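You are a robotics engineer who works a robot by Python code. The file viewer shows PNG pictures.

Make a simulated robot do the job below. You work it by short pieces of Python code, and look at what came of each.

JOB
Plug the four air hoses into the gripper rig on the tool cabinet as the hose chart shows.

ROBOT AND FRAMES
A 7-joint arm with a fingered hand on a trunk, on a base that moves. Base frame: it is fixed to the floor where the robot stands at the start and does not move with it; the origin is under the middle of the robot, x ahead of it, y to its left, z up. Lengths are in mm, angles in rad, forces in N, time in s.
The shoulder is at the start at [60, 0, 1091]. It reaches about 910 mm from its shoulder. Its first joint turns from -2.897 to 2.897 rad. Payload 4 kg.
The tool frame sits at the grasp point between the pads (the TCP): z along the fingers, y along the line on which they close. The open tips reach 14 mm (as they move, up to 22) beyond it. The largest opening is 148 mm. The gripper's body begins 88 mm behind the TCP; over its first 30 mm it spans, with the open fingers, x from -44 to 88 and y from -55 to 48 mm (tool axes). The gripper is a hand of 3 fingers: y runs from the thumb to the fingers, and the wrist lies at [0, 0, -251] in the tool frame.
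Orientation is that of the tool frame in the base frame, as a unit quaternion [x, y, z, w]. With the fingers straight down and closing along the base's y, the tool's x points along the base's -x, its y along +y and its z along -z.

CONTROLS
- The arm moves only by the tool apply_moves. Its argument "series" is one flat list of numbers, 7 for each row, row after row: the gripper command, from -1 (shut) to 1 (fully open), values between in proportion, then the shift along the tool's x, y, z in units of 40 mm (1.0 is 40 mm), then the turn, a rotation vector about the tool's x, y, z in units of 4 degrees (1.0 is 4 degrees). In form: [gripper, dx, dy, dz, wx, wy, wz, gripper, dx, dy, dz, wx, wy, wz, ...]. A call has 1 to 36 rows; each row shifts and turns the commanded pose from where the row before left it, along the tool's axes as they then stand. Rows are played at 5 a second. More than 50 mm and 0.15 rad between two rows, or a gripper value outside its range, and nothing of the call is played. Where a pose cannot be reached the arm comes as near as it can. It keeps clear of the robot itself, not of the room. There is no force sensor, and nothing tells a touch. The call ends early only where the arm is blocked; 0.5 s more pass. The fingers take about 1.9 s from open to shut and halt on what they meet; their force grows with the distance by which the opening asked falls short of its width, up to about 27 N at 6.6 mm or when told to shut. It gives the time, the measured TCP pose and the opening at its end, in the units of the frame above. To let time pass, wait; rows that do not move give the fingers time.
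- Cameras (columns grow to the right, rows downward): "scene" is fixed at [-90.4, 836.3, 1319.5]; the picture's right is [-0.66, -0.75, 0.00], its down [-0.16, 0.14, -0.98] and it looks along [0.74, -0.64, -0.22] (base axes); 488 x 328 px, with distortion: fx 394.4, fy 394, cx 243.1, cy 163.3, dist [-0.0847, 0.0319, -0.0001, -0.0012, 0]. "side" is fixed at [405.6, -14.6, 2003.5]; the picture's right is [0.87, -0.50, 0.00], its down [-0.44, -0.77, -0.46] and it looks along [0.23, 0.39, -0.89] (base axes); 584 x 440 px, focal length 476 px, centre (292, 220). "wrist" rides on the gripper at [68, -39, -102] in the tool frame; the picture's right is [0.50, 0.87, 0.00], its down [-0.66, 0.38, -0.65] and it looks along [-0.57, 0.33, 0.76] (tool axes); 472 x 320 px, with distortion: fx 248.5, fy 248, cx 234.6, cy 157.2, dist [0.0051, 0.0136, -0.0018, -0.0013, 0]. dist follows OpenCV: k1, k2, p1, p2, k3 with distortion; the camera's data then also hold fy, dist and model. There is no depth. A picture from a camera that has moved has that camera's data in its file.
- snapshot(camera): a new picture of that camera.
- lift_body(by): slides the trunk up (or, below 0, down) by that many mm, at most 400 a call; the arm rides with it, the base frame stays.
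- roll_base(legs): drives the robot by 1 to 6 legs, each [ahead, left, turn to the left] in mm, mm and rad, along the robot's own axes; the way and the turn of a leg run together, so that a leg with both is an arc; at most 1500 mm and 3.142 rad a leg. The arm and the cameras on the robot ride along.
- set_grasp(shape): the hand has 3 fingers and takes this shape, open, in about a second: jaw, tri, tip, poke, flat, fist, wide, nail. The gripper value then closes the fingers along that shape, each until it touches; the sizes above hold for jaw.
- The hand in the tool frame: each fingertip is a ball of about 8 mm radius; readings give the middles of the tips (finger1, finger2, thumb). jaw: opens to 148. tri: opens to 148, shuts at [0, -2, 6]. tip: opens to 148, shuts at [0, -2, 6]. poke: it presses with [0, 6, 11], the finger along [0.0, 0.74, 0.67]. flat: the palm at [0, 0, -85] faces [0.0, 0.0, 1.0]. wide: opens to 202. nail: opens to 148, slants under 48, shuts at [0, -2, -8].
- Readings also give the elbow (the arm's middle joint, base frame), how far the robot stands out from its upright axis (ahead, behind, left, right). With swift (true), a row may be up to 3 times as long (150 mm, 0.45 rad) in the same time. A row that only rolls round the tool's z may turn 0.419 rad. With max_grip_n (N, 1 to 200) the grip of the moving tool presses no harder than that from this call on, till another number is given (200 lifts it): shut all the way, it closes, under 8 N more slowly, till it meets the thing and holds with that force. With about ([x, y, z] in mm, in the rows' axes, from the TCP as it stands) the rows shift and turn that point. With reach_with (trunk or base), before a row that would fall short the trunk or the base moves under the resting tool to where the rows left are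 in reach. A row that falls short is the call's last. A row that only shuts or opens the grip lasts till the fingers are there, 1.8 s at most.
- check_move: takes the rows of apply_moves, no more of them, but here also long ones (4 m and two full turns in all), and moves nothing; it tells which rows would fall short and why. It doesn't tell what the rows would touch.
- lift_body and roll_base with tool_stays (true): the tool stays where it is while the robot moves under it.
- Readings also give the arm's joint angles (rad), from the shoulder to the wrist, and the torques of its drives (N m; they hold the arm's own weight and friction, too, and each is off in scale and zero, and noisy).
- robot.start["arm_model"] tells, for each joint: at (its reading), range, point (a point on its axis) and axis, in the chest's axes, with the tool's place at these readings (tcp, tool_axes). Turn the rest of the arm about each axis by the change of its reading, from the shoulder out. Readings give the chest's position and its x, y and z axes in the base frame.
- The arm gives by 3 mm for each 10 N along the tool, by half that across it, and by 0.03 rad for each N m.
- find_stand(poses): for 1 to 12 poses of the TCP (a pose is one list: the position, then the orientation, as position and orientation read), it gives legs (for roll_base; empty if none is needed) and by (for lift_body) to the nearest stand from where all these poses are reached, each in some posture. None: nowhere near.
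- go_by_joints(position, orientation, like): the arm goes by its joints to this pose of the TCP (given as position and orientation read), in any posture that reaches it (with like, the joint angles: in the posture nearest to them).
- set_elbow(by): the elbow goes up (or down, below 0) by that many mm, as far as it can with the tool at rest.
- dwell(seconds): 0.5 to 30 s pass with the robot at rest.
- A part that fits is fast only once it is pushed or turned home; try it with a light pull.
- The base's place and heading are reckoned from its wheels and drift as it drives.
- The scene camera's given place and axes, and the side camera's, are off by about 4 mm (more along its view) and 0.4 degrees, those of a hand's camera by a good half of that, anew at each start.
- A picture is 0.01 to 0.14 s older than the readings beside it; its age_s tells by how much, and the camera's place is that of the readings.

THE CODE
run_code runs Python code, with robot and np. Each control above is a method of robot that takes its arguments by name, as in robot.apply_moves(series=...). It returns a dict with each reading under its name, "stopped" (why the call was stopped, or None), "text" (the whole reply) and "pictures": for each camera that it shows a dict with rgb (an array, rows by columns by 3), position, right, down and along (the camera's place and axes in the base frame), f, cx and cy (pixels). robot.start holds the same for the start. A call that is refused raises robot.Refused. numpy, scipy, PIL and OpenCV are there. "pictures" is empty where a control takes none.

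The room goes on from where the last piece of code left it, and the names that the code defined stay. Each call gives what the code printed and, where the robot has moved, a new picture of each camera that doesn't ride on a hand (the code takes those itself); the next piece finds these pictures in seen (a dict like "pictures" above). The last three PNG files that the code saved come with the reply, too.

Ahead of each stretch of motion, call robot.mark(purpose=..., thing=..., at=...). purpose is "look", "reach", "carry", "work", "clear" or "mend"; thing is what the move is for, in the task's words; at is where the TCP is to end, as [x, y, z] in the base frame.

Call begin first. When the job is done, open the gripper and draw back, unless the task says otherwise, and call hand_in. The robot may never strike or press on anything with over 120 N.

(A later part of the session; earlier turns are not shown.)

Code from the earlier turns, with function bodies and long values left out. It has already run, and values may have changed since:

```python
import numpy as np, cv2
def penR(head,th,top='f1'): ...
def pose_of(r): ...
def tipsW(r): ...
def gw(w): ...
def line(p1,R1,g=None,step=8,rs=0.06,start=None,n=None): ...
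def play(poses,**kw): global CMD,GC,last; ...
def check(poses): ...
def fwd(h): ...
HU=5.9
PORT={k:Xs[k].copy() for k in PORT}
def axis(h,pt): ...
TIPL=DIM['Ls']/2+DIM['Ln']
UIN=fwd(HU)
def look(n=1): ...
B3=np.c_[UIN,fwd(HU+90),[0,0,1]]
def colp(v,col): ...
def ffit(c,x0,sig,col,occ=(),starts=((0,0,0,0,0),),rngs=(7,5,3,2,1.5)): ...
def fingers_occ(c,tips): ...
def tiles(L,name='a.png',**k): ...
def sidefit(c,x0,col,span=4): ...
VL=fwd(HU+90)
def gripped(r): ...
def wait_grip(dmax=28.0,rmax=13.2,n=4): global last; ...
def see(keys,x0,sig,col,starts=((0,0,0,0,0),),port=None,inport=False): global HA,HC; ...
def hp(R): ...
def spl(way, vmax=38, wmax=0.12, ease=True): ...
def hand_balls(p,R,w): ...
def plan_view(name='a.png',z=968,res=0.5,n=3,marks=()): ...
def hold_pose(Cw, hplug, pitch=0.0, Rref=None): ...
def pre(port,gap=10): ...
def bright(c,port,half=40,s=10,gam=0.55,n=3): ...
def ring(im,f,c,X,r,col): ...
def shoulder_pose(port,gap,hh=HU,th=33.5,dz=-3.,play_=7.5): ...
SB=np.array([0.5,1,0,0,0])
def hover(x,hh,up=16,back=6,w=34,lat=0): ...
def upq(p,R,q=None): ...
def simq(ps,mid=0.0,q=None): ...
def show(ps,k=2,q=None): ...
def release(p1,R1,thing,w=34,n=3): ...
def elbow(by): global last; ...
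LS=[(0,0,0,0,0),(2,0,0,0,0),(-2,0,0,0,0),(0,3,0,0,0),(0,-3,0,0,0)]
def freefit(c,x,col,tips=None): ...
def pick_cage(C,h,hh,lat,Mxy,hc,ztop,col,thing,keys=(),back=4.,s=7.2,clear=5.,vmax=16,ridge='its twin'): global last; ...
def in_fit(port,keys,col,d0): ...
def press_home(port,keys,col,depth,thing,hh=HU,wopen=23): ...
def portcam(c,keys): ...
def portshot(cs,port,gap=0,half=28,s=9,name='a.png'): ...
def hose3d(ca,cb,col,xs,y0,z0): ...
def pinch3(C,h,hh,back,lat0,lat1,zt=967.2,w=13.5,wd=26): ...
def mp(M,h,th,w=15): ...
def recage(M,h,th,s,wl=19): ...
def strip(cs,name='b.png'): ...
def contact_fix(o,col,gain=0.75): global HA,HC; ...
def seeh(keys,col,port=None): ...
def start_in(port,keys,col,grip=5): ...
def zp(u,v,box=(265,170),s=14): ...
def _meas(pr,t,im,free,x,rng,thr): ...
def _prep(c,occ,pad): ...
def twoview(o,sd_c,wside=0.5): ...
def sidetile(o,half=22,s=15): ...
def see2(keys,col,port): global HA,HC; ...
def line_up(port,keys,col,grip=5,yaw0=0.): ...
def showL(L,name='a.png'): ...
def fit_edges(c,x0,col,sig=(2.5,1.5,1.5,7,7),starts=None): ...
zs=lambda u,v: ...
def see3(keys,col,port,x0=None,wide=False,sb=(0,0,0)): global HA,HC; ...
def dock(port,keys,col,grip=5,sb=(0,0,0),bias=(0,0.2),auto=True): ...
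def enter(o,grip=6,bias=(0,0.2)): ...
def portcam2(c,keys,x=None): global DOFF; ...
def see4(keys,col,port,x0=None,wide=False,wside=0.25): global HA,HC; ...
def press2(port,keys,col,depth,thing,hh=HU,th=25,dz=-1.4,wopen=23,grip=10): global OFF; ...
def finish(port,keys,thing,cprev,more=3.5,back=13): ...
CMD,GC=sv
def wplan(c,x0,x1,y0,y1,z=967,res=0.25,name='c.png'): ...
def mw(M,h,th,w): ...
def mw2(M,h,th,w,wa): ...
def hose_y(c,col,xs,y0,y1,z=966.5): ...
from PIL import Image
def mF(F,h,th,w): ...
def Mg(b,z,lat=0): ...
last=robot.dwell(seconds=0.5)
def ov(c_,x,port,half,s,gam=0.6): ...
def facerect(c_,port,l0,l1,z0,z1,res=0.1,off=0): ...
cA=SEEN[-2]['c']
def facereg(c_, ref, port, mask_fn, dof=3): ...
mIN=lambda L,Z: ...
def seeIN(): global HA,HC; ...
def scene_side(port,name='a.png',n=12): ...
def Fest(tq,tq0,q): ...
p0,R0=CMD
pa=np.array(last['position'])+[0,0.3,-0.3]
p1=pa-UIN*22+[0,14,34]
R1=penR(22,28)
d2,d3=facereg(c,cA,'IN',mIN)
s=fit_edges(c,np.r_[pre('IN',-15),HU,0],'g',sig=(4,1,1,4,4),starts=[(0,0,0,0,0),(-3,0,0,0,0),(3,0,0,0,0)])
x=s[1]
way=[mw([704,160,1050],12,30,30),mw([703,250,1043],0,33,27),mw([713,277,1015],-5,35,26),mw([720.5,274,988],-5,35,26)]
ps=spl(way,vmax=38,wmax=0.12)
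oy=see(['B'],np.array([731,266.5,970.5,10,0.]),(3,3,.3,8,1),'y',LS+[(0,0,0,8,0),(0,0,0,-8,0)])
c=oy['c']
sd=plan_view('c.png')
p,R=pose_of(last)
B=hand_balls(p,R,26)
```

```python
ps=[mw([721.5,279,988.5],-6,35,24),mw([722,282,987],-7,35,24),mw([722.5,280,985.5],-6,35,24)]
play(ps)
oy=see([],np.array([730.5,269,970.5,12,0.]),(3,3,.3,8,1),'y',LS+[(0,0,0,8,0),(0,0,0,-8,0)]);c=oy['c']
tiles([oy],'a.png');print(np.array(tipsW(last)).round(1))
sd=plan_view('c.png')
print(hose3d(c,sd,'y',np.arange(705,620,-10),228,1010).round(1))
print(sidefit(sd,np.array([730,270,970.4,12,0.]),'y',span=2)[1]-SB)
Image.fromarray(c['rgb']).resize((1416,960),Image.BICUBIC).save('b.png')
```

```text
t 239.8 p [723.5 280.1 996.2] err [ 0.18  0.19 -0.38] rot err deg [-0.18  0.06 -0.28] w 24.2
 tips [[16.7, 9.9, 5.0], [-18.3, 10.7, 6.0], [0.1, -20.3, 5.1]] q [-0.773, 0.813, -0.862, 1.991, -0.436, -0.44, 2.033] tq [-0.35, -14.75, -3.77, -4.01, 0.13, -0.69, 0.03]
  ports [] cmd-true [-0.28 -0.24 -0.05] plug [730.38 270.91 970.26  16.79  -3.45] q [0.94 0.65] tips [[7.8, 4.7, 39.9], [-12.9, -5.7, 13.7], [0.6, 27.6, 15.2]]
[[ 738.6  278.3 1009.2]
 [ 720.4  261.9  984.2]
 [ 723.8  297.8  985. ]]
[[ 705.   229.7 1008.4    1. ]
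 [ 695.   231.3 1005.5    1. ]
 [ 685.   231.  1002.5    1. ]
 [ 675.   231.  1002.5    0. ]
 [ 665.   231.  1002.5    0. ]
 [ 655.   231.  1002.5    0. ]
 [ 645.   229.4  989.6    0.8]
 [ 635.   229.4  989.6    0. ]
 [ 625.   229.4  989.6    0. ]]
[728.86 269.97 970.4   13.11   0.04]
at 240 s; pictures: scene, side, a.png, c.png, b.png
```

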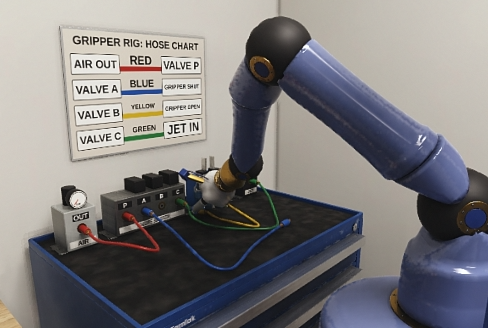

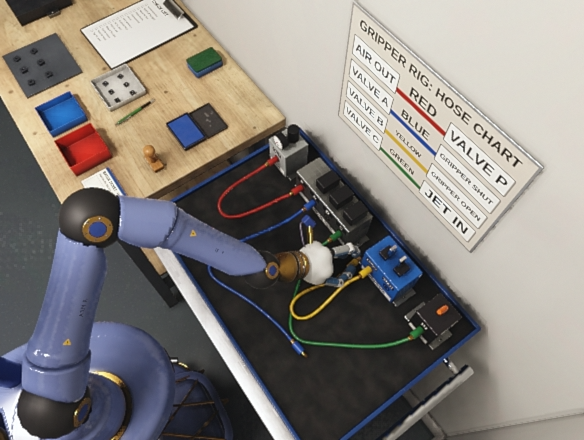

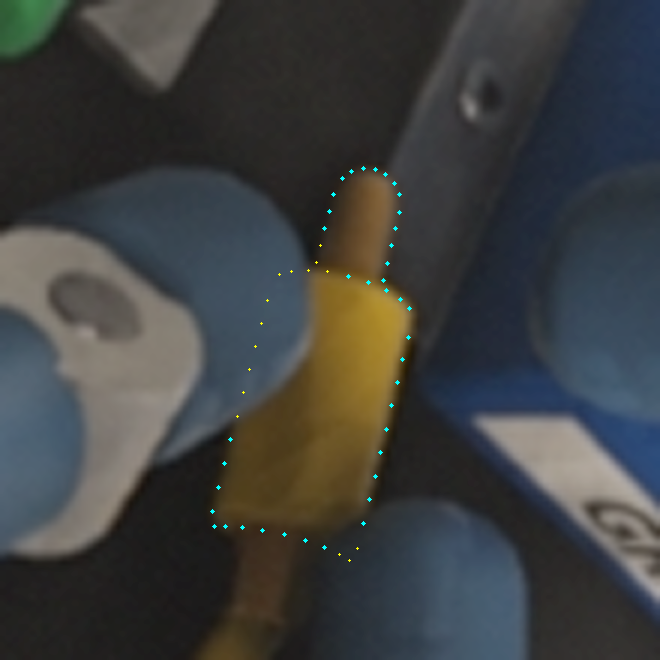

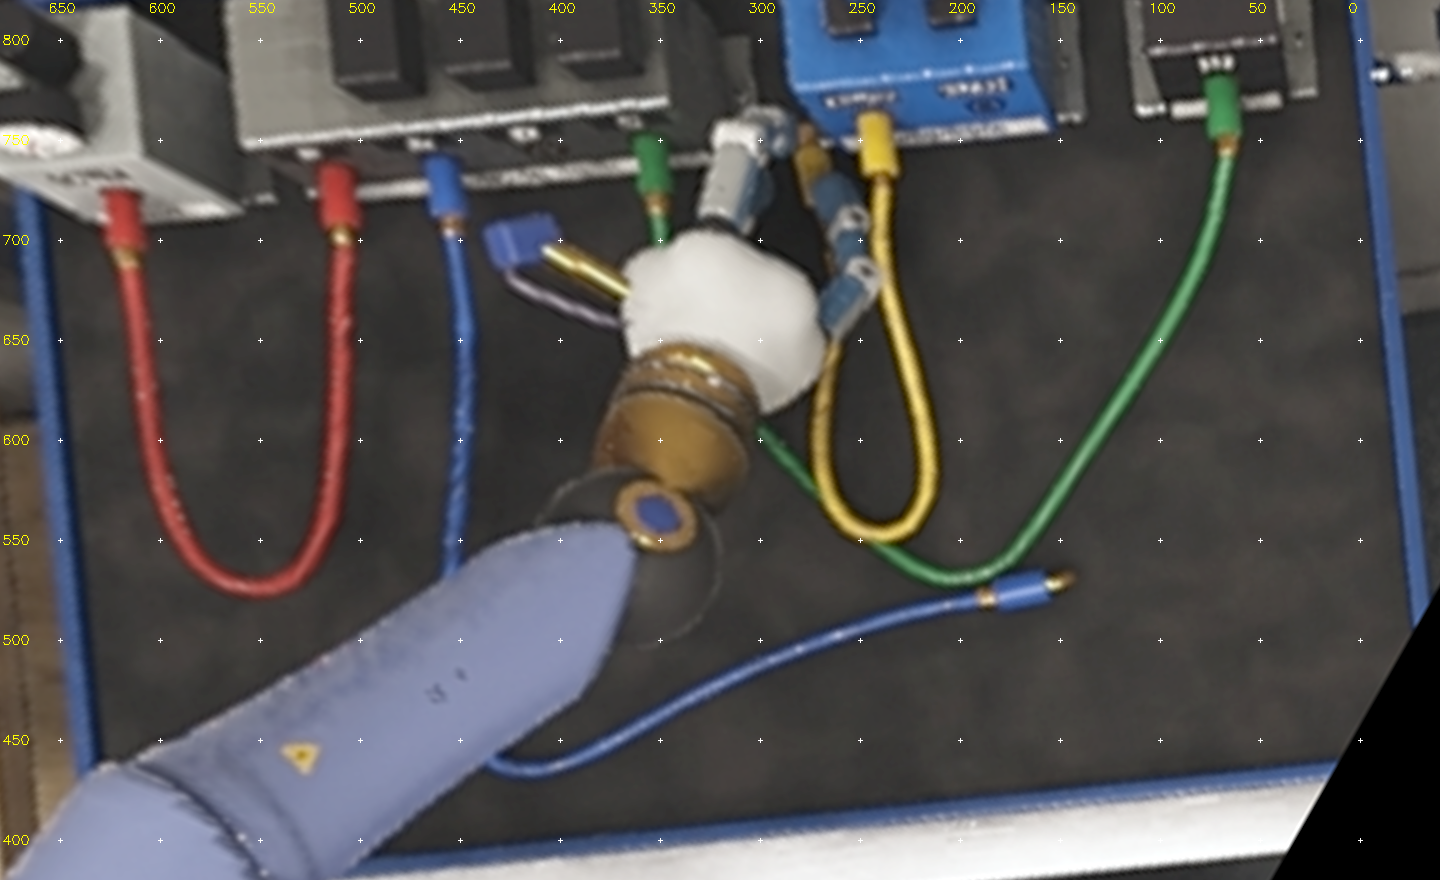

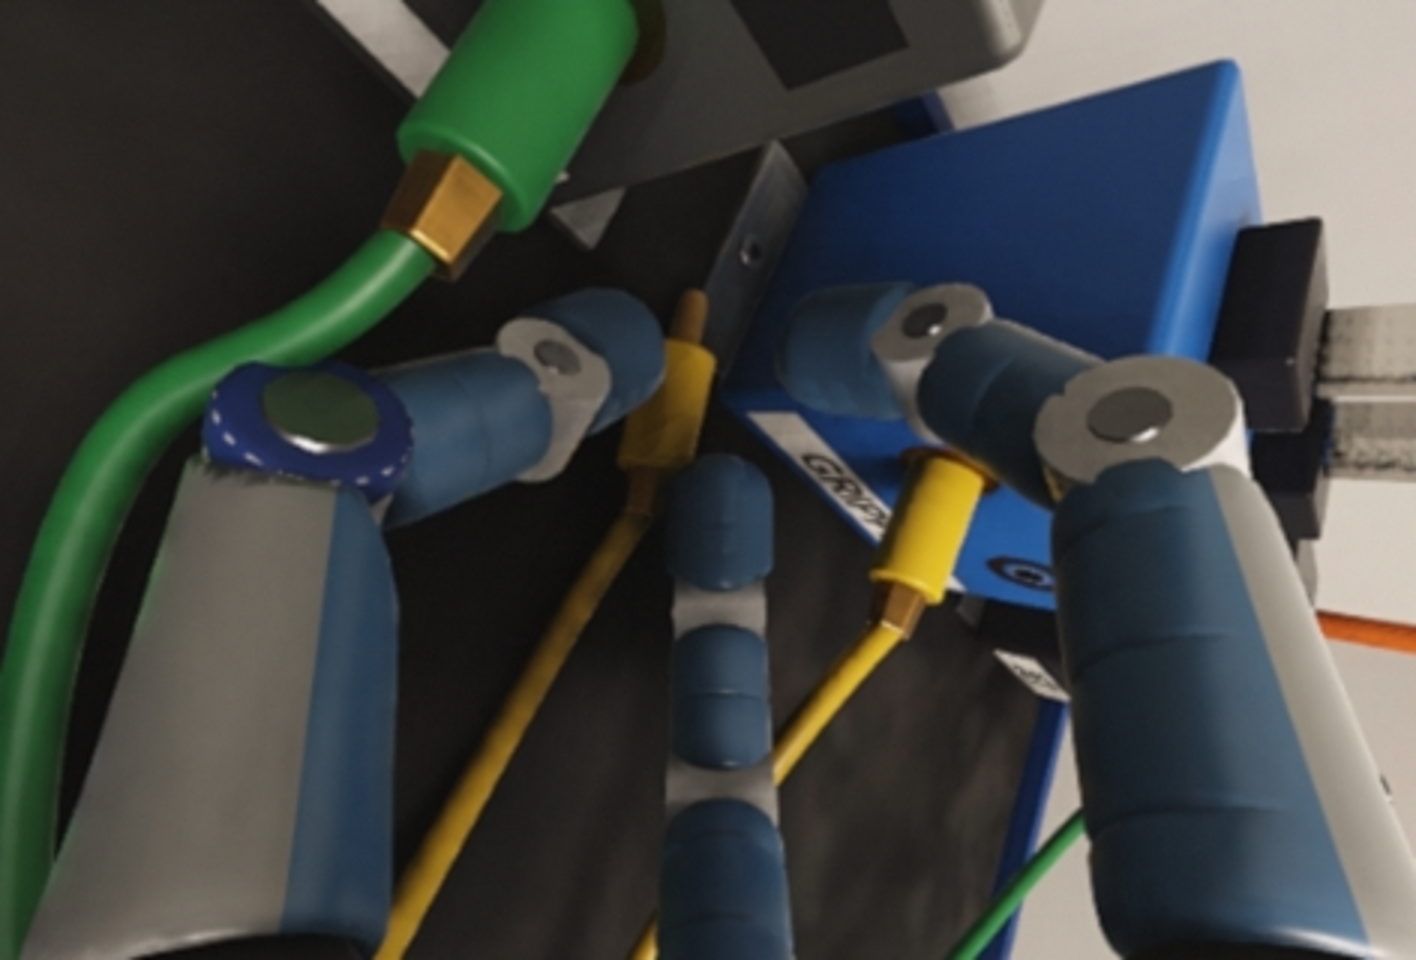

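```python
Cy=np.array([729.9,270.7,970.4]);hy=15.5
def My(b,z,lat=0): m=Cy-fwd(hy)*b+fwd(hy+90)*lat;m[2]=z;return m
ps=[mw([723,277,984],-6,30,26),mw(My(6,981,2),-5,29,27),mw(My(5.5,976,0.5),-4,31,27),mw(My(4.5,972.5,0.3),-3,33.5,27),mw(My(4,969.7,0.3),-2,35,26)]
pG=mp(My(4,967.2,0.8),-2,35,17)
ps+=[(pG[0]+[0,0,1],pG[1],gw(21.5)),(pG[0],pG[1],gw(13.5)),(pG[0],pG[1],gw(13.5))]
show(ps,1)
robot.mark(purpose='reach',thing='yellow hose, free plug',at=ps[-1][0].tolist())
play(ps,max_grip_n=4.5)
print(wait_grip(rmax=14,n=2),gripped(last));print(np.array(tipsW(last)).round(1))
o=see([],np.array([730,271,970.4,12,0.]),(3,3,1.,8,3),'y',LS+[(0,0,0,8,0),(0,0,0,-8,0)]);c=o['c']
tiles([o],'a.png')
sd=plan_view('c.png')
Image.fromarray(c['rgb']).resize((1416,960),Image.BICUBIC).save('b.png')
```

```text
8 rows
[[ 723.05  276.99  995.54   -6.     30.     -0.83    0.9    -0.94    2.04   -0.29   -0.58    2.      0.    310.52  448.31 1333.43]
 [ 723.55  271.03  992.76   -5.     29.     -0.81    0.92   -0.94    2.05   -0.29   -0.64    1.99    0.    316.45  446.85 1328.23]
 [ 724.86  269.68  987.75   -4.     31.     -0.78    0.9    -0.91    2.03   -0.36   -0.62    2.      0.    320.59  436.77 1333.03]
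 [ 726.41  269.74  984.23   -3.     33.5    -0.73    0.87   -0.88    2.01   -0.45   -0.58    2.03    0.    323.33  424.63 1340.39]
 [ 727.07  269.88  981.19   -2.     35.     -0.7     0.86   -0.85    1.99   -0.51   -0.56    2.05    0.    325.75  416.43 1344.16]
 [ 725.65  270.41  977.85   -2.     35.     -0.71    0.86   -0.85    2.     -0.5    -0.57    2.04    0.    326.5   418.35 1341.85]
 [ 725.65  270.41  976.85   -2.     35.     -0.71    0.87   -0.85    2.     -0.5    -0.58    2.04    0.    326.97  418.71 1341.04]
 [ 725.65  270.41  976.85   -2.     35.     -0.71    0.87   -0.85    2.     -0.5    -0.58    2.04    0.    326.97  418.71 1341.04]]
t 241.9 p [724.3 271.  978.7] err [-1.35  0.59  1.85] rot err deg [-0.52 -0.02 -0.73] w 21.1
 tips [[11.4, 5.6, 2.5], [-11.0, 7.8, 4.2], [-0.2, -16.6, 4.3]] q [-0.719, 0.866, -0.859, 1.993, -0.492, -0.553, 2.044] tq [0.93, -13.6, -4.05, -2.6, 0.19, -0.08, 0.09]
True (np.float64(26.683515510516976), np.float64(12.6726896031426))
[[733.6 271.5 987.6]
 [723.9 258.7 971.8]
 [723.6 285.2 969.2]]
  ports [] cmd-true [ 0.5   0.14 -1.38] plug [731.58 273.55 969.03  16.78  -4.15] q [1.   0.61] tips [[0.7, -3.5, 18.2], [-11.2, -13.0, 1.5], [-3.6, 12.5, -0.6]]
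at 243 s; pictures: scene, side, a.png, c.png, b.png
```

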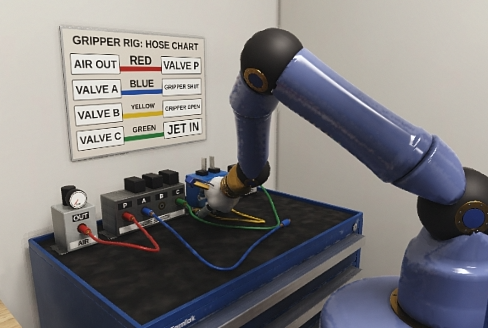

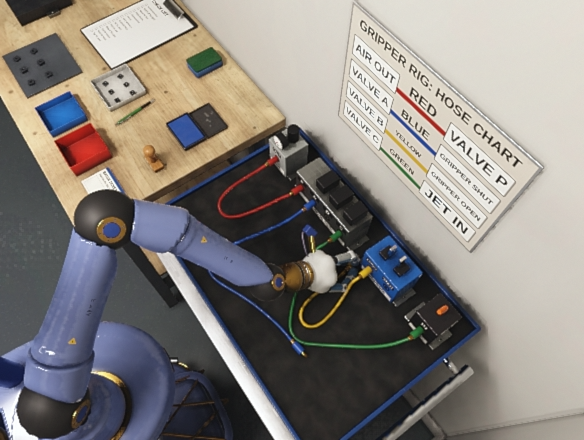

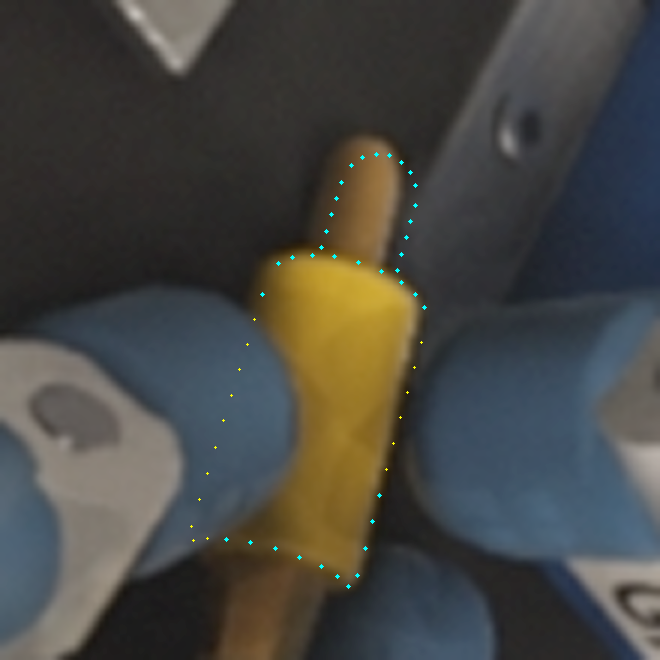

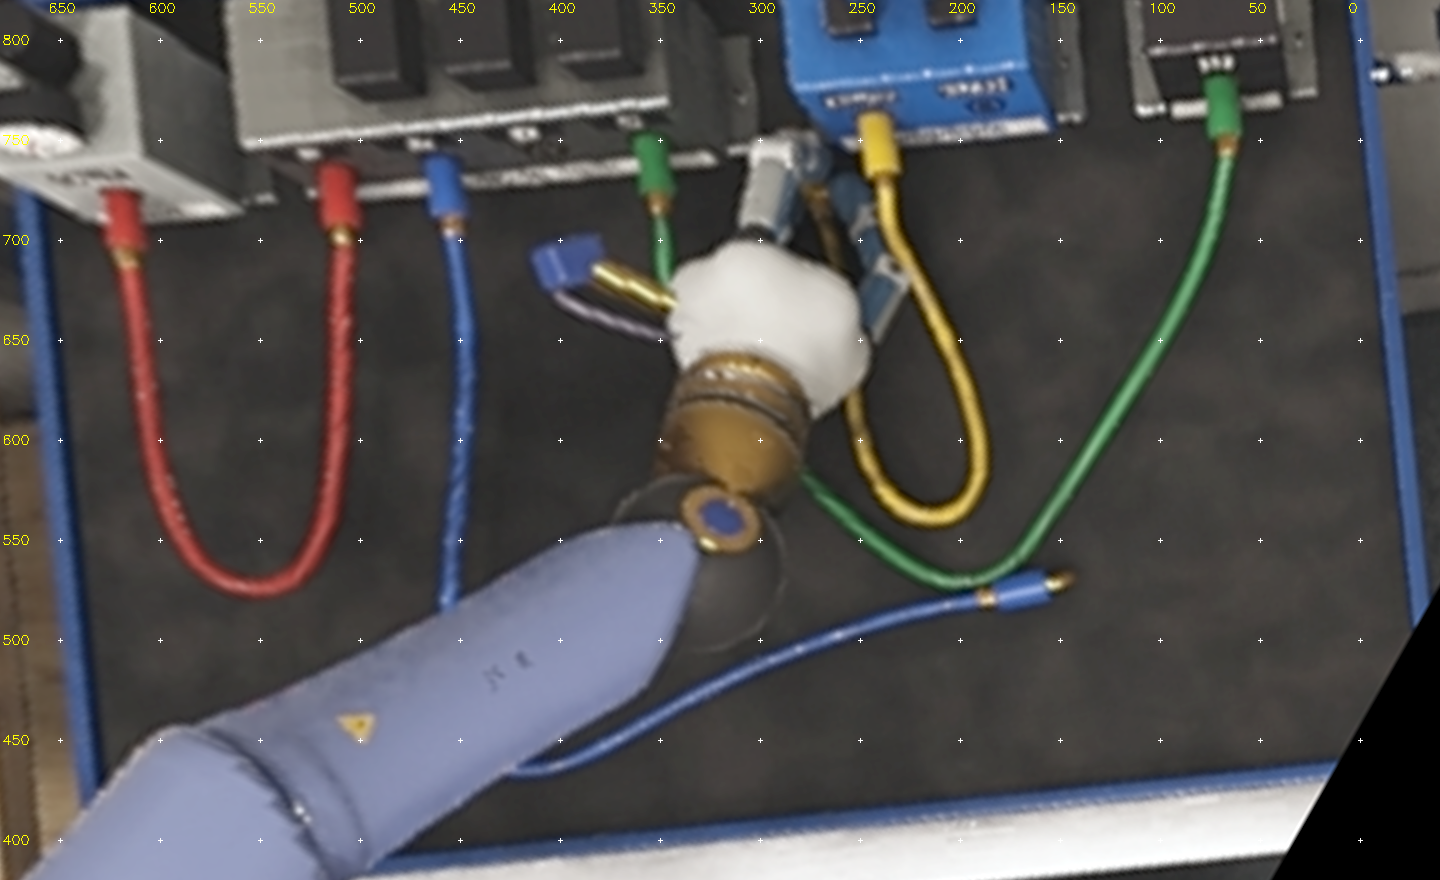

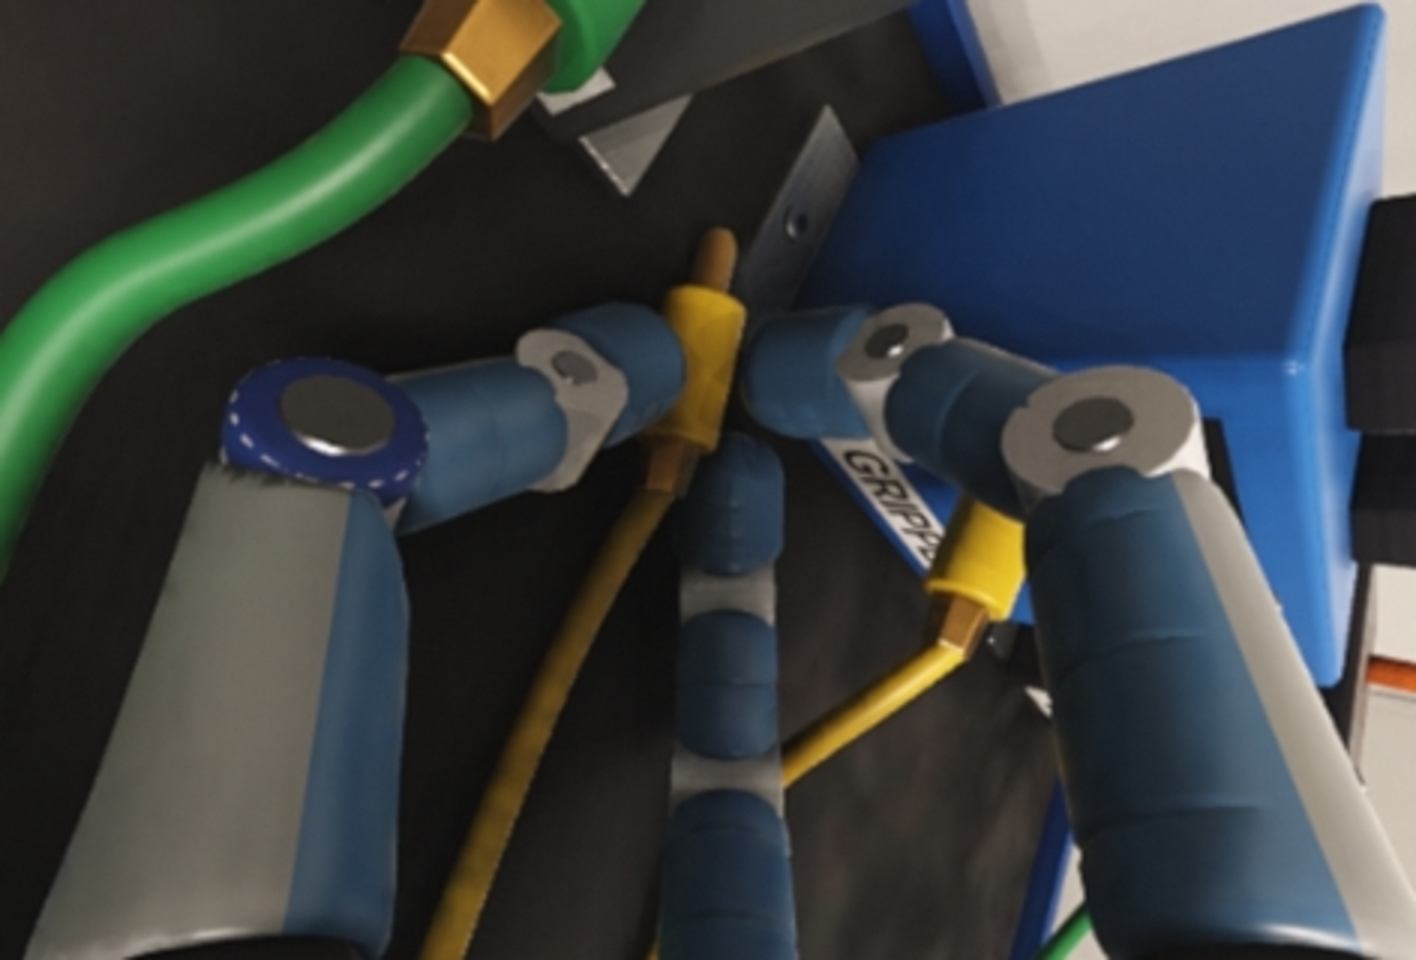

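```python
p0,R0=CMD
ps=[(p0+[-0.5,0,1.5],R0,gw(24)),(p0+[-0.5,0,2.8],R0,gw(24)),mw([728,271.5,970.5],-1,35,24),mw([731,274,970],0,35,23),mw([731,278.5,969.3],2,35,23),mw([730,283,969],4,35,23),mw([729,287.5,969],5.5,35,23)]
robot.mark(purpose='mend',thing='yellow hose, free plug: slide it clear of the plugged yellow hose',at=ps[-1][0].tolist())
play(ps,max_grip_n=20);print(np.array(tipsW(last)).round(1))
o=see([],np.array([733,284,970.4,14,0.]),(4,4,.3,8,1),'y',LS+[(0,0,0,8,0),(0,0,0,-8,0)]);c=o['c']
tiles([o],'a.png')
sd=plan_view('c.png')
Image.fromarray(c['rgb']).resize((1416,960),Image.BICUBIC).save('b.png')
```

```text
t 244.7 p [729.4 287.8 978.9] err [-0.27  0.24 -0.98] rot err deg [ 0.05  0.11 -0.44] w 22.2
 tips [[17.2, 9.4, 6.0], [-16.6, 9.9, 6.4], [-0.3, -18.2, 5.6]] q [-0.656, 0.841, -0.817, 1.976, -0.621, -0.642, 2.03] tq [-0.24, -15.31, -3.44, -3.6, 0.2, -0.66, 0.11]
[[745.5 289.7 991.5]
 [730.7 271.  967.5]
 [727.2 303.3 968. ]]
  ports [] cmd-true [-0.22  0.39 -0.26] plug [726.62 284.1  970.28  14.74  -0.77] q [0.82 0.35] tips [[19.7, -0.1, 22.7], [1.0, -14.5, -1.5], [5.8, 17.7, -1.0]]
at 245 s; pictures: scene, side, a.png, c.png, b.png
```

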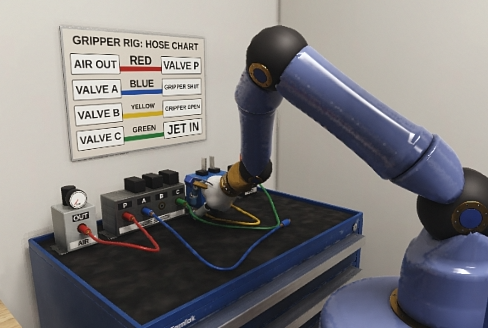

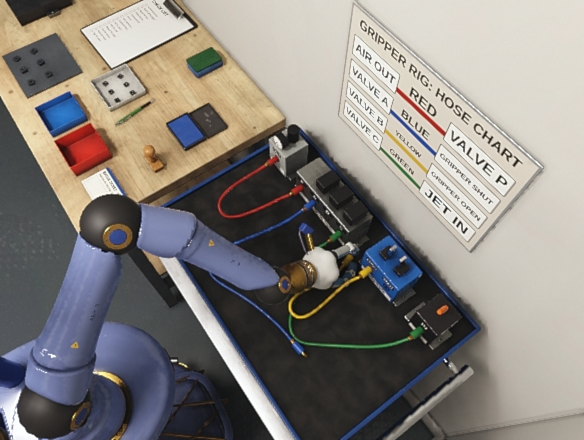

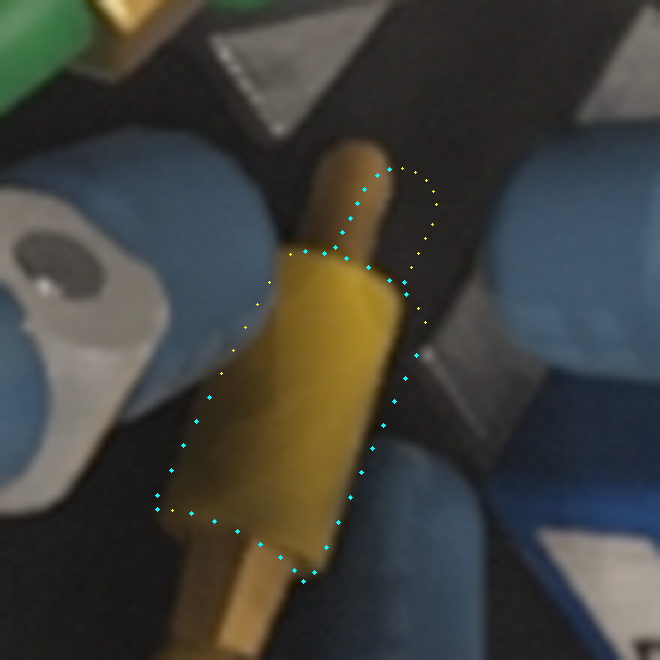

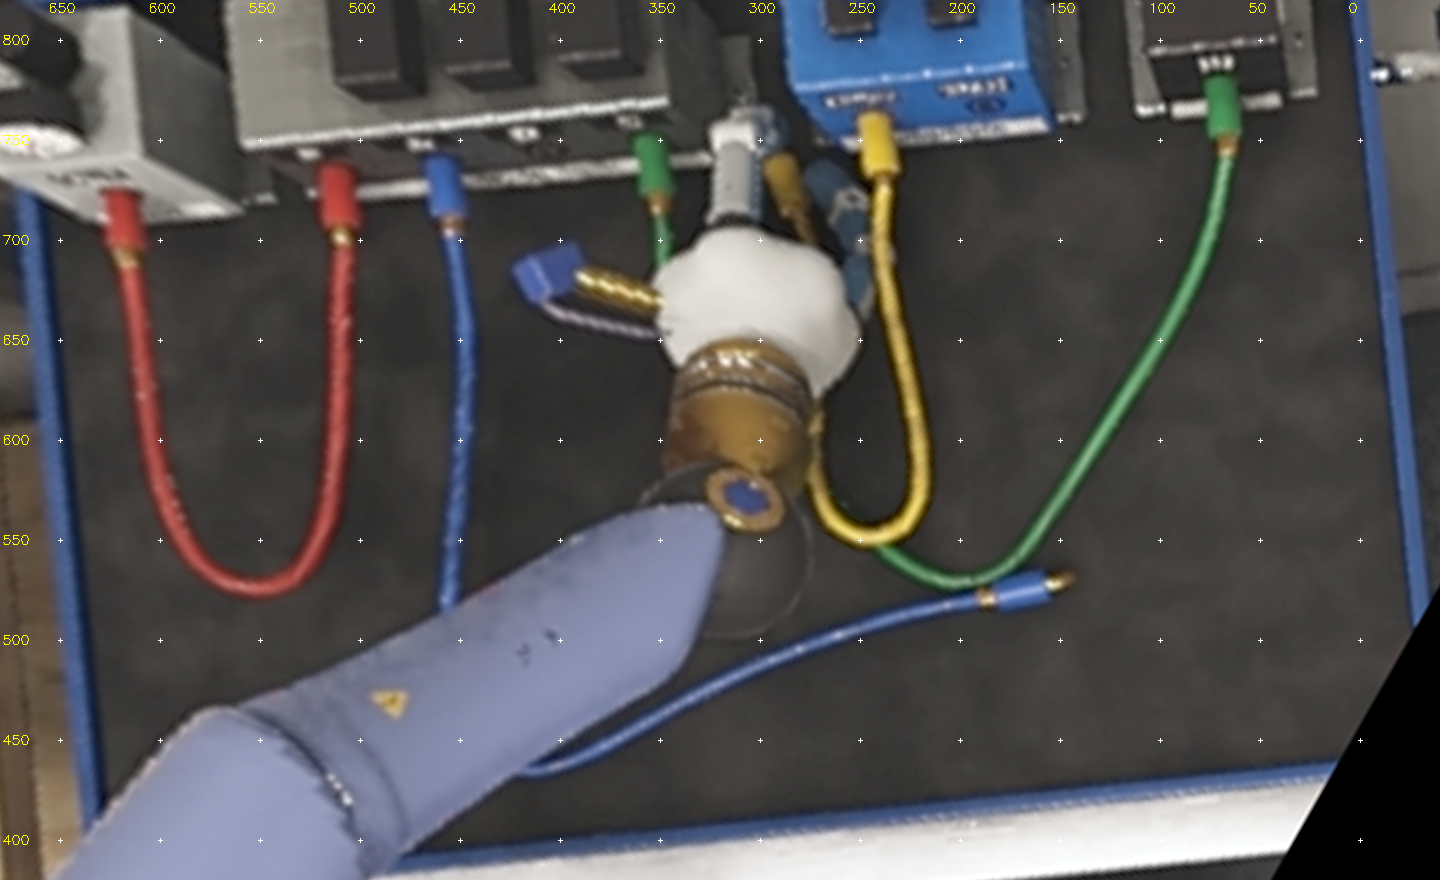

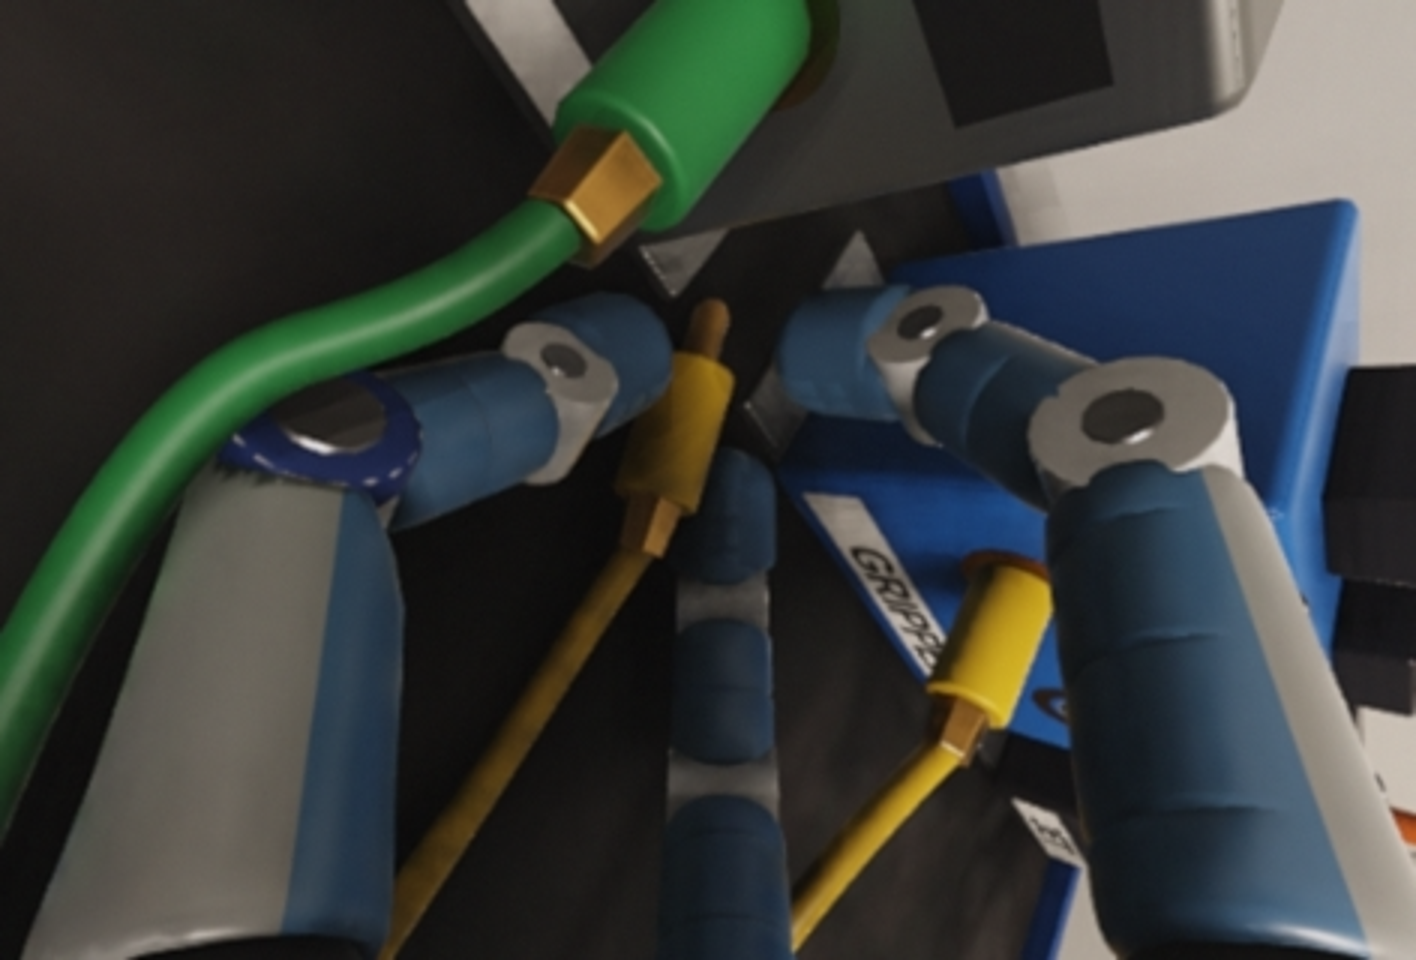

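```python
oc=fingers_occ(c,last['fingertips'])
r_=ffit(c,np.array([726.6,285.5,970.4,21,0.]),(2,2,.3,5,1),'y',oc[0]+oc[2],[(0,0,0,0,0),(0,0,0,3,0),(0,0,0,-3,0)],rngs=(3,2,1.5));print(r_[:4])
Cy=r_[1][:3].copy();hy=r_[1][3]
ps=[mw(My(1,970.3,0.8),7,35,24),mw(My(4,970,0.3),9,35,24),mw(My(3.5,969,0),10,35,23)]
pG=mp(My(3,967.2,0),10,35,17)
ps+=[(pG[0]+[0,0,1],pG[1],gw(21)),(pG[0],pG[1],gw(13.5)),(pG[0],pG[1],gw(13.5))]
robot.mark(purpose='reach',thing='yellow hose, free plug',at=ps[-1][0].tolist())
play(ps,max_grip_n=4.5)
print(wait_grip(rmax=14,n=2),gripped(last));print(np.array(tipsW(last)).round(1))
o=see([],np.r_[Cy,hy-2,0],(2,2,.5,6,2),'y',LS+[(0,0,0,4,0),(0,0,0,-4,0)]);c=o['c']
tiles([o],'a.png')
Image.fromarray(c['rgb']).resize((1416,960),Image.BICUBIC).save('b.png')
```

```text
(np.float64(1.6336387558716128), array([725.87, 285.11, 970.14,  22.92,  -3.64]), array([0.22, 0.18, 0.27, 0.42, 0.44]), (np.float64(1.0), np.float64(0.7768736079433021)))
t 246.8 p [723.9 283.1 978.4] err [ 0.97 -0.81  1.55] rot err deg [ 0.08 -0.05 -0.56] w 20.5
 tips [[10.6, 6.0, 3.0], [-12.8, 8.7, 5.0], [-0.7, -15.8, 4.9]] q [-0.621, 0.845, -0.822, 1.995, -0.689, -0.74, 2.016] tq [0.56, -13.74, -4.28, -2.66, 0.19, 0.06, 0.03]
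True (np.float64(27.325263036245417), np.float64(12.17986928011505))
[[733.2 284.7 986.7]
 [726.4 269.4 970. ]
 [720.9 296.1 968.6]]
  ports [] cmd-true [-0.75  0.42 -1.72] plug [724.24 283.96 969.71  23.68  -4.25] q [0.92 0.8 ] tips [[7.2, -2.4, 17.7], [-3.9, -13.8, 0.2], [1.8, 12.9, -0.8]]
at 247 s; pictures: scene, side, a.png, b.png
```

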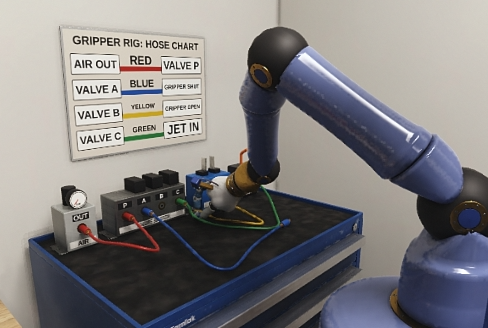

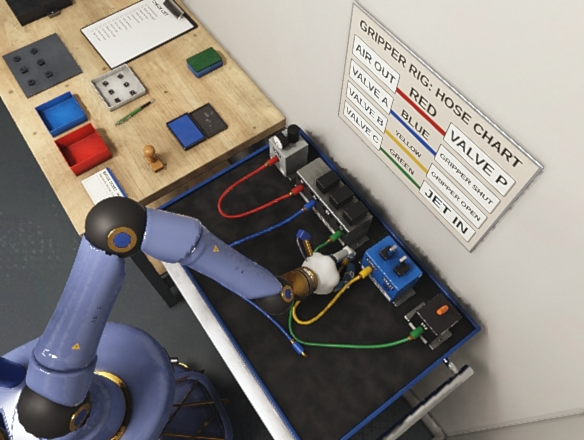

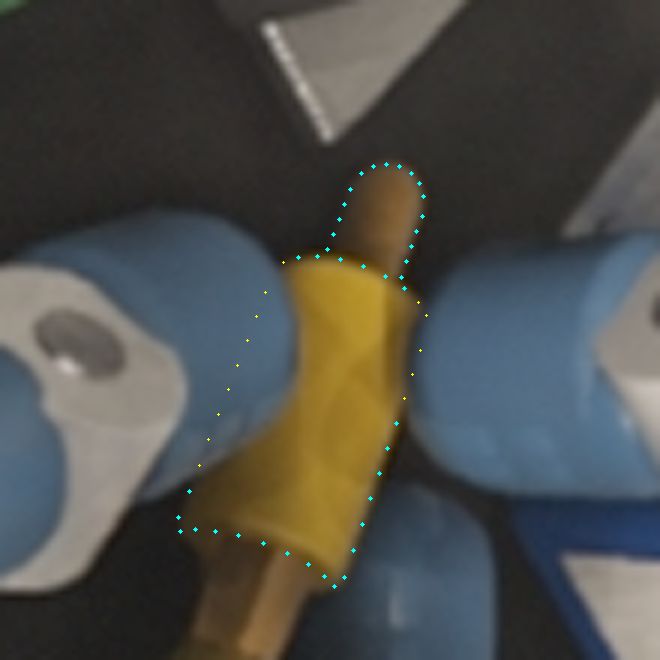

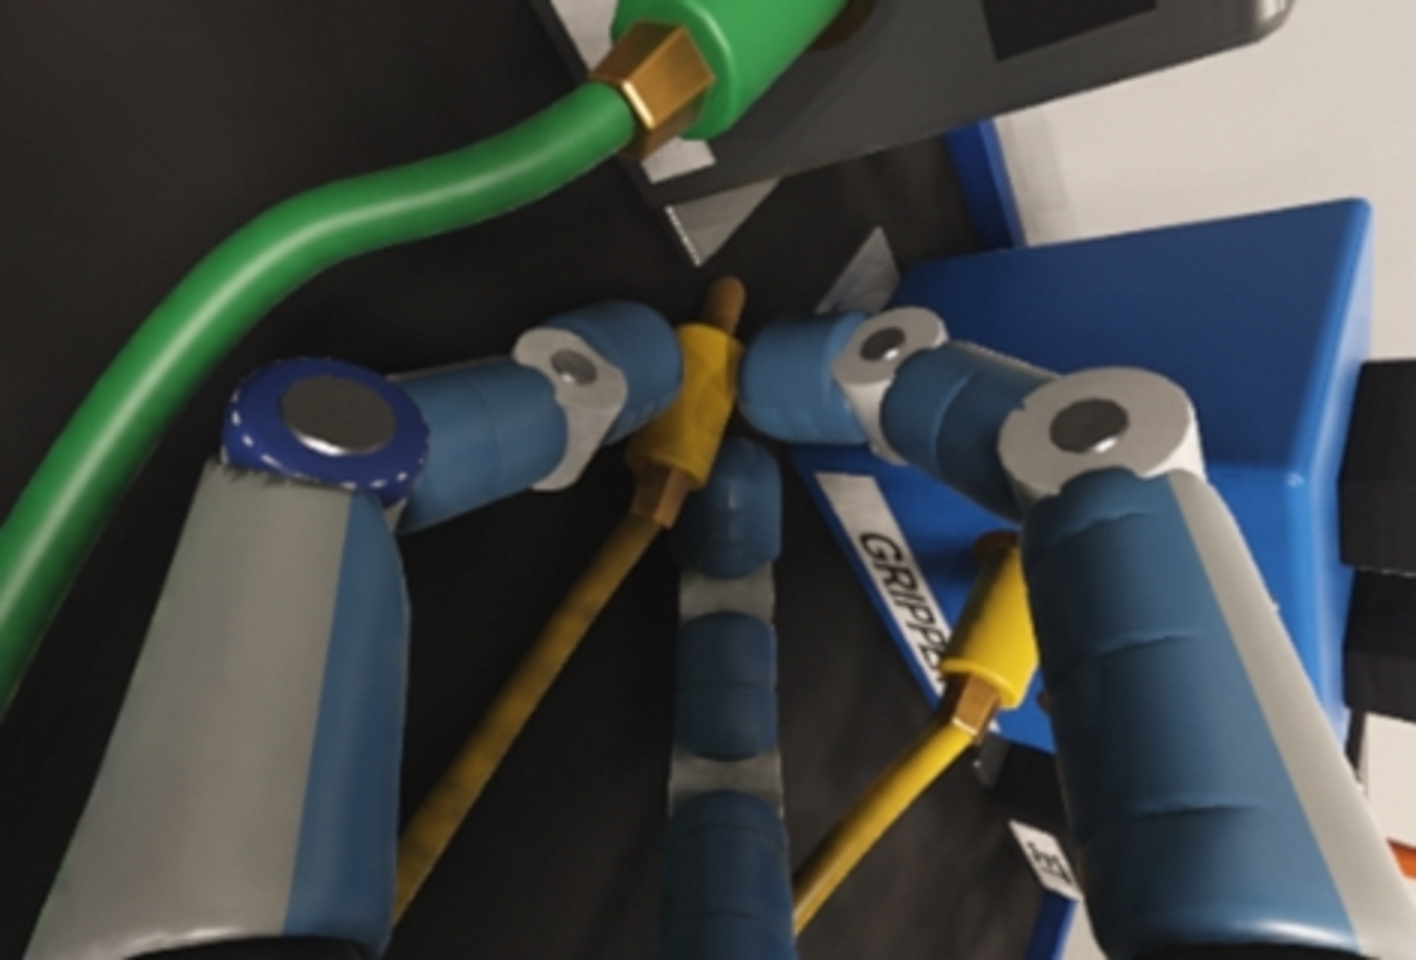

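```python
Mr=PORT['C']-UIN*32+[0,-0.2,13.3]
way=[mp([721.5,288,982],9,34),mp([715,289,1008],8,29),mp([705,296,1030],7,23),mp([701.5,322,1033.5],6,21),mp(Mr+[0,0,3.5],HU,21),mp(Mr+[0,0,.8],HU,21)]
psL=spl(way,vmax=24,wmax=0.12);show(psL,1);check(psL)
robot.mark(purpose='carry',thing='yellow hose, free plug: rest it on the C plug to take a full grip',at=psL[-1][0].tolist())
play(psL)
print(gripped(last));print(np.array(tipsW(last)).round(1))
o=see(['B'],np.r_[(Mr+1.5*fwd(19))[:2],1026,19,8],(3,3,2,10,8),'y',[(0,0,0,0,0),(0,0,0,10,0),(0,0,0,-10,0),(0,0,0,5,6),(0,0,0,-5,-6)]);c=o['c']
tiles([o],'a.png')
Image.fromarray(c['rgb']).resize((1416,960),Image.BICUBIC).save('b.png')
```

```text
7 rows
[[ 721.91  286.92  985.27    9.35   34.55   -0.64    0.83   -0.83    2.01   -0.68   -0.73    2.01    0.    331.1   398.38 1350.82]
 [ 718.14  288.32 1002.79    8.52   32.16   -0.67    0.8    -0.86    2.05   -0.63   -0.75    1.98    0.    320.84  401.97 1359.29]
 [ 710.66  289.65 1023.97    7.74   27.34   -0.73    0.78   -0.9     2.11   -0.51   -0.82    1.9     0.    309.88  409.49 1365.03]
 [ 701.31  299.49 1040.12    6.75   22.36   -0.8     0.78   -0.93    2.18   -0.36   -0.89    1.82    0.    298.16  422.97 1366.38]
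 [ 698.69  321.71 1042.34    6.     21.     -0.88    0.79   -0.93    2.2    -0.26   -0.87    1.79    0.    286.86  438.42 1364.42]
 [ 700.62  333.46 1039.34    5.91   21.     -0.9     0.8    -0.93    2.18   -0.23   -0.85    1.79    0.    284.24  445.31 1361.02]
 [ 701.17  335.48 1034.73    5.9    21.     -0.9     0.81   -0.92    2.18   -0.21   -0.85    1.79    0.    286.16  447.98 1357.13]]
every row is in reach
fingertips at the last pose, as now bent (base frame): [[709.0, 335.0, 1044.0], [705.0, 321.0, 1026.0], [702.0, 349.0, 1025.0]]
t 248.7 p [ 701.8  335.1 1035. ] err [ 0.63 -0.38  0.27] rot err deg [-0.08  0.12 -0.09] w 17.0
 tips [[10.1, 5.9, 3.8], [-10.9, 8.8, 6.1], [-0.7, -15.8, 4.9]] q [-0.906, 0.813, -0.929, 2.178, -0.218, -0.846, 1.796] tq [-0.39, -13.71, -4.13, -3.49, 0.46, -0.85, 0.14]
(np.float64(26.657831869827675), np.float64(11.69685657822283))
[[ 709.5  335.8 1044.5]
 [ 707.   322.5 1028.1]
 [ 701.9  348.5 1025.3]]
  ports [('B', 0.98)] cmd-true [-0.86  0.07 -1.45] plug [ 707.6   335.77 1026.57   22.68   21.28] q [1.   0.83] tips [[8.9, -0.5, 17.1], [-4.0, -11.8, 4.5], [-0.0, 14.1, -0.1]]
at 249 s; pictures: scene, side, a.png, b.png
```

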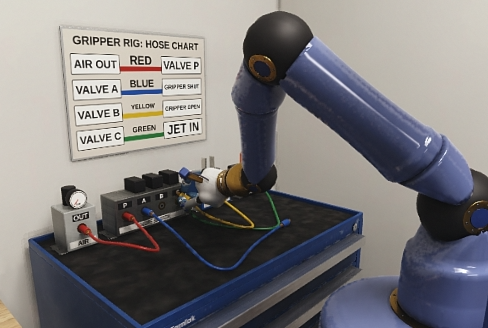

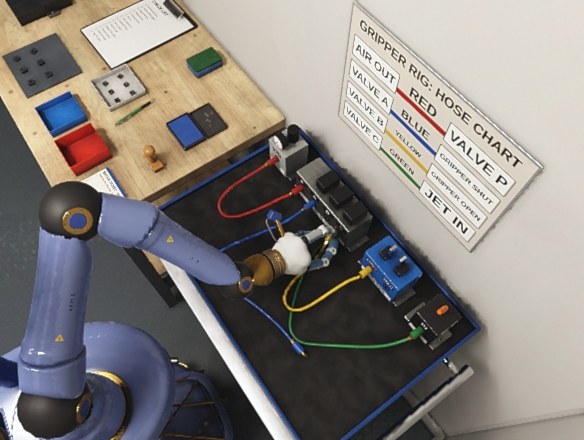

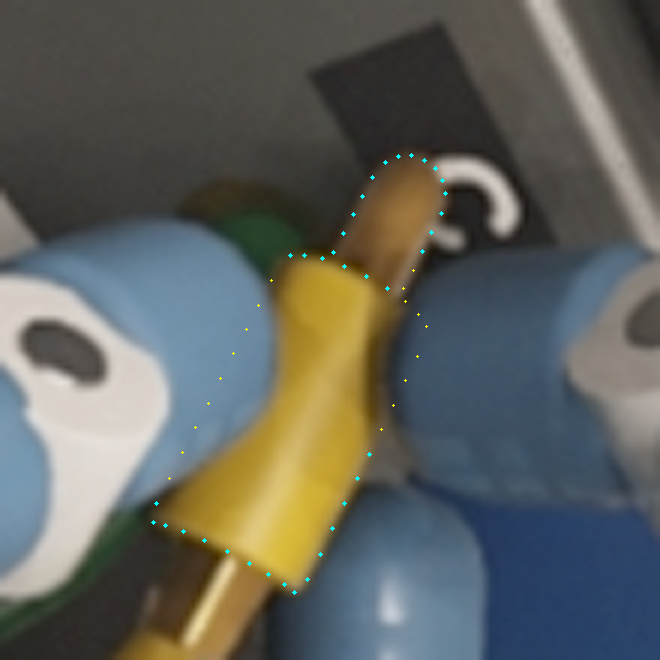

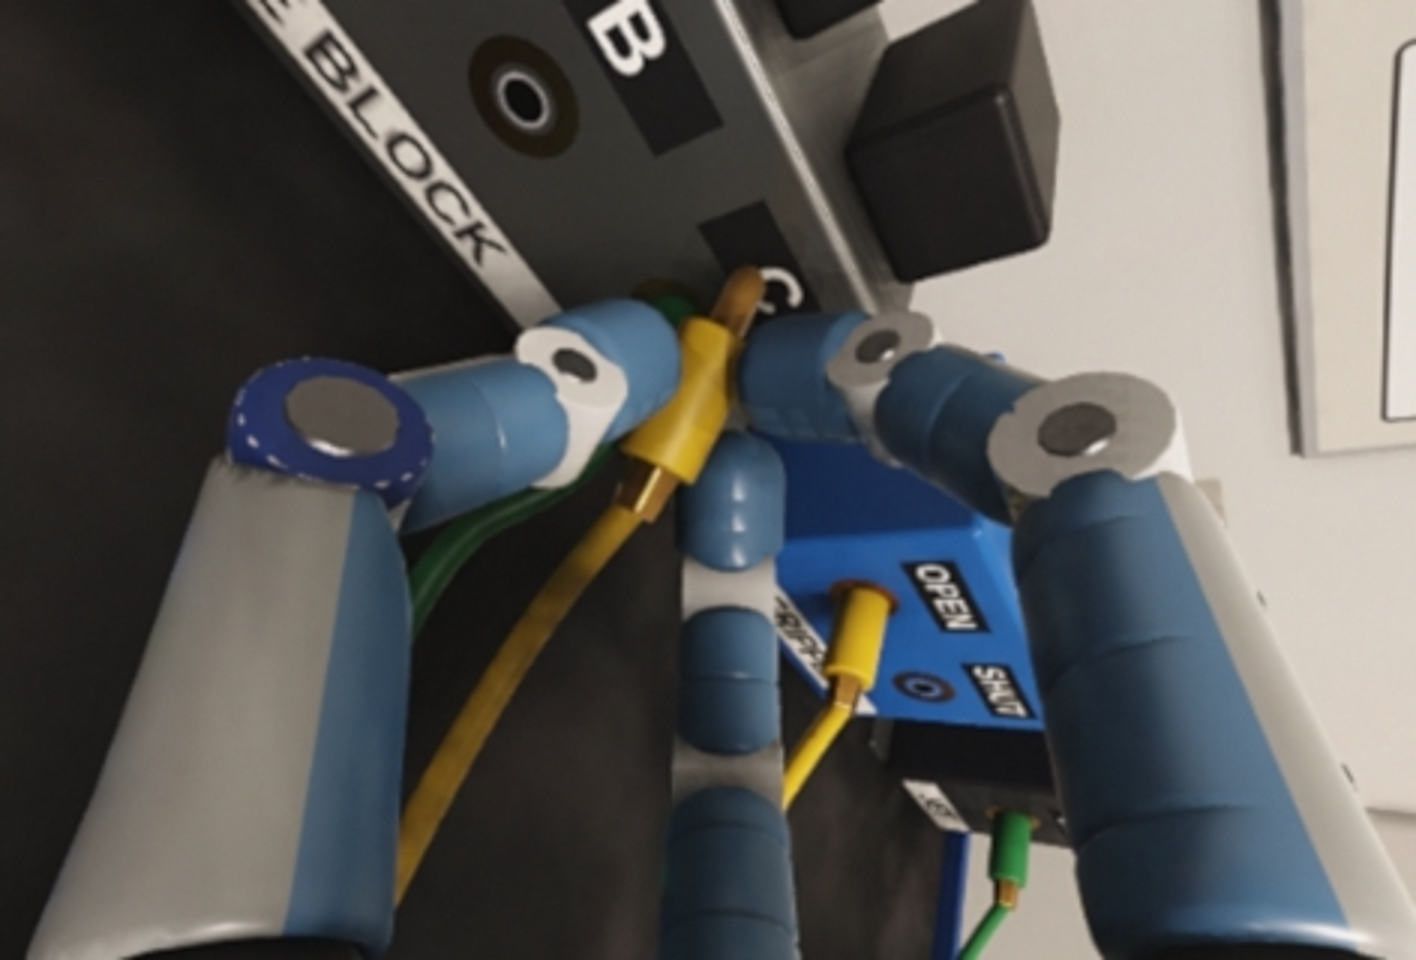

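```python
M0=Mr+[0,0,.8];hh=HU-7
def Mq(back,left,down,w,wa=None):
    return mw2(M0-UIN*back+VL*left-[0,0,down],hh,21,w,wa if wa else w)
b=[mp(M0+VL*1.6+UIN*0.5-[0,0,1.5],hh,21),Mq(0.5,1.6,3.8,15,19),Mq(2,1.3,8.5,14,19),Mq(4,1.,11,13,19)]
b+=[(b[-1][0],b[-1][1],-1)]*2
robot.mark(purpose='carry',thing='yellow hose, free plug: take a full grip on it',at=b[-1][0].tolist())
play(b,max_grip_n=6);last=robot.dwell(seconds=0.5);print(last['fingertips'],last['grip_width'],gripped(last))
o=see(['B'],np.array([706,337,1026,15,14.]),(3,3,2,10,8),'y',[(0,0,0,0,0),(0,0,0,10,0),(0,0,0,-10,0),(0,0,0,5,6),(0,0,0,-5,-6)]);c=o['c']
tiles([o],'a.png')
Image.fromarray(c['rgb']).resize((1416,960),Image.BICUBIC).save('b.png')
```

```text
t 250.9 p [ 698.1  335.4 1023. ] err [ 1.21 -1.01 -0.26] rot err deg [-0.12  0.13 -0.34] w 19.2
 tips [[11.4, 7.2, 3.8], [-11.0, 9.5, 4.5], [0.3, -18.1, 4.9]] q [-0.991, 0.867, -0.935, 2.175, -0.014, -0.749, 1.768] tq [-0.6, -14.14, -4.83, -2.97, 0.44, -0.85, 0.09]
[[11.4, 7.2, 3.8], [-11.0, 9.5, 4.5], [-0.3, -17.7, 6.6]] 18.4 (np.float64(29.304265901059523), np.float64(13.472689603142602))
  ports [('B', 0.98)] cmd-true [-1.13  0.67 -0.74] plug [ 706.34  340.17 1024.71    5.4    12.39] q [0.54 0.4 ] tips [[1.8, -5.1, 10.3], [-9.1, -17.6, -4.9], [-6.5, 11.1, -10.5]]
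at 251 s; pictures: scene, side, a.png, b.png
```

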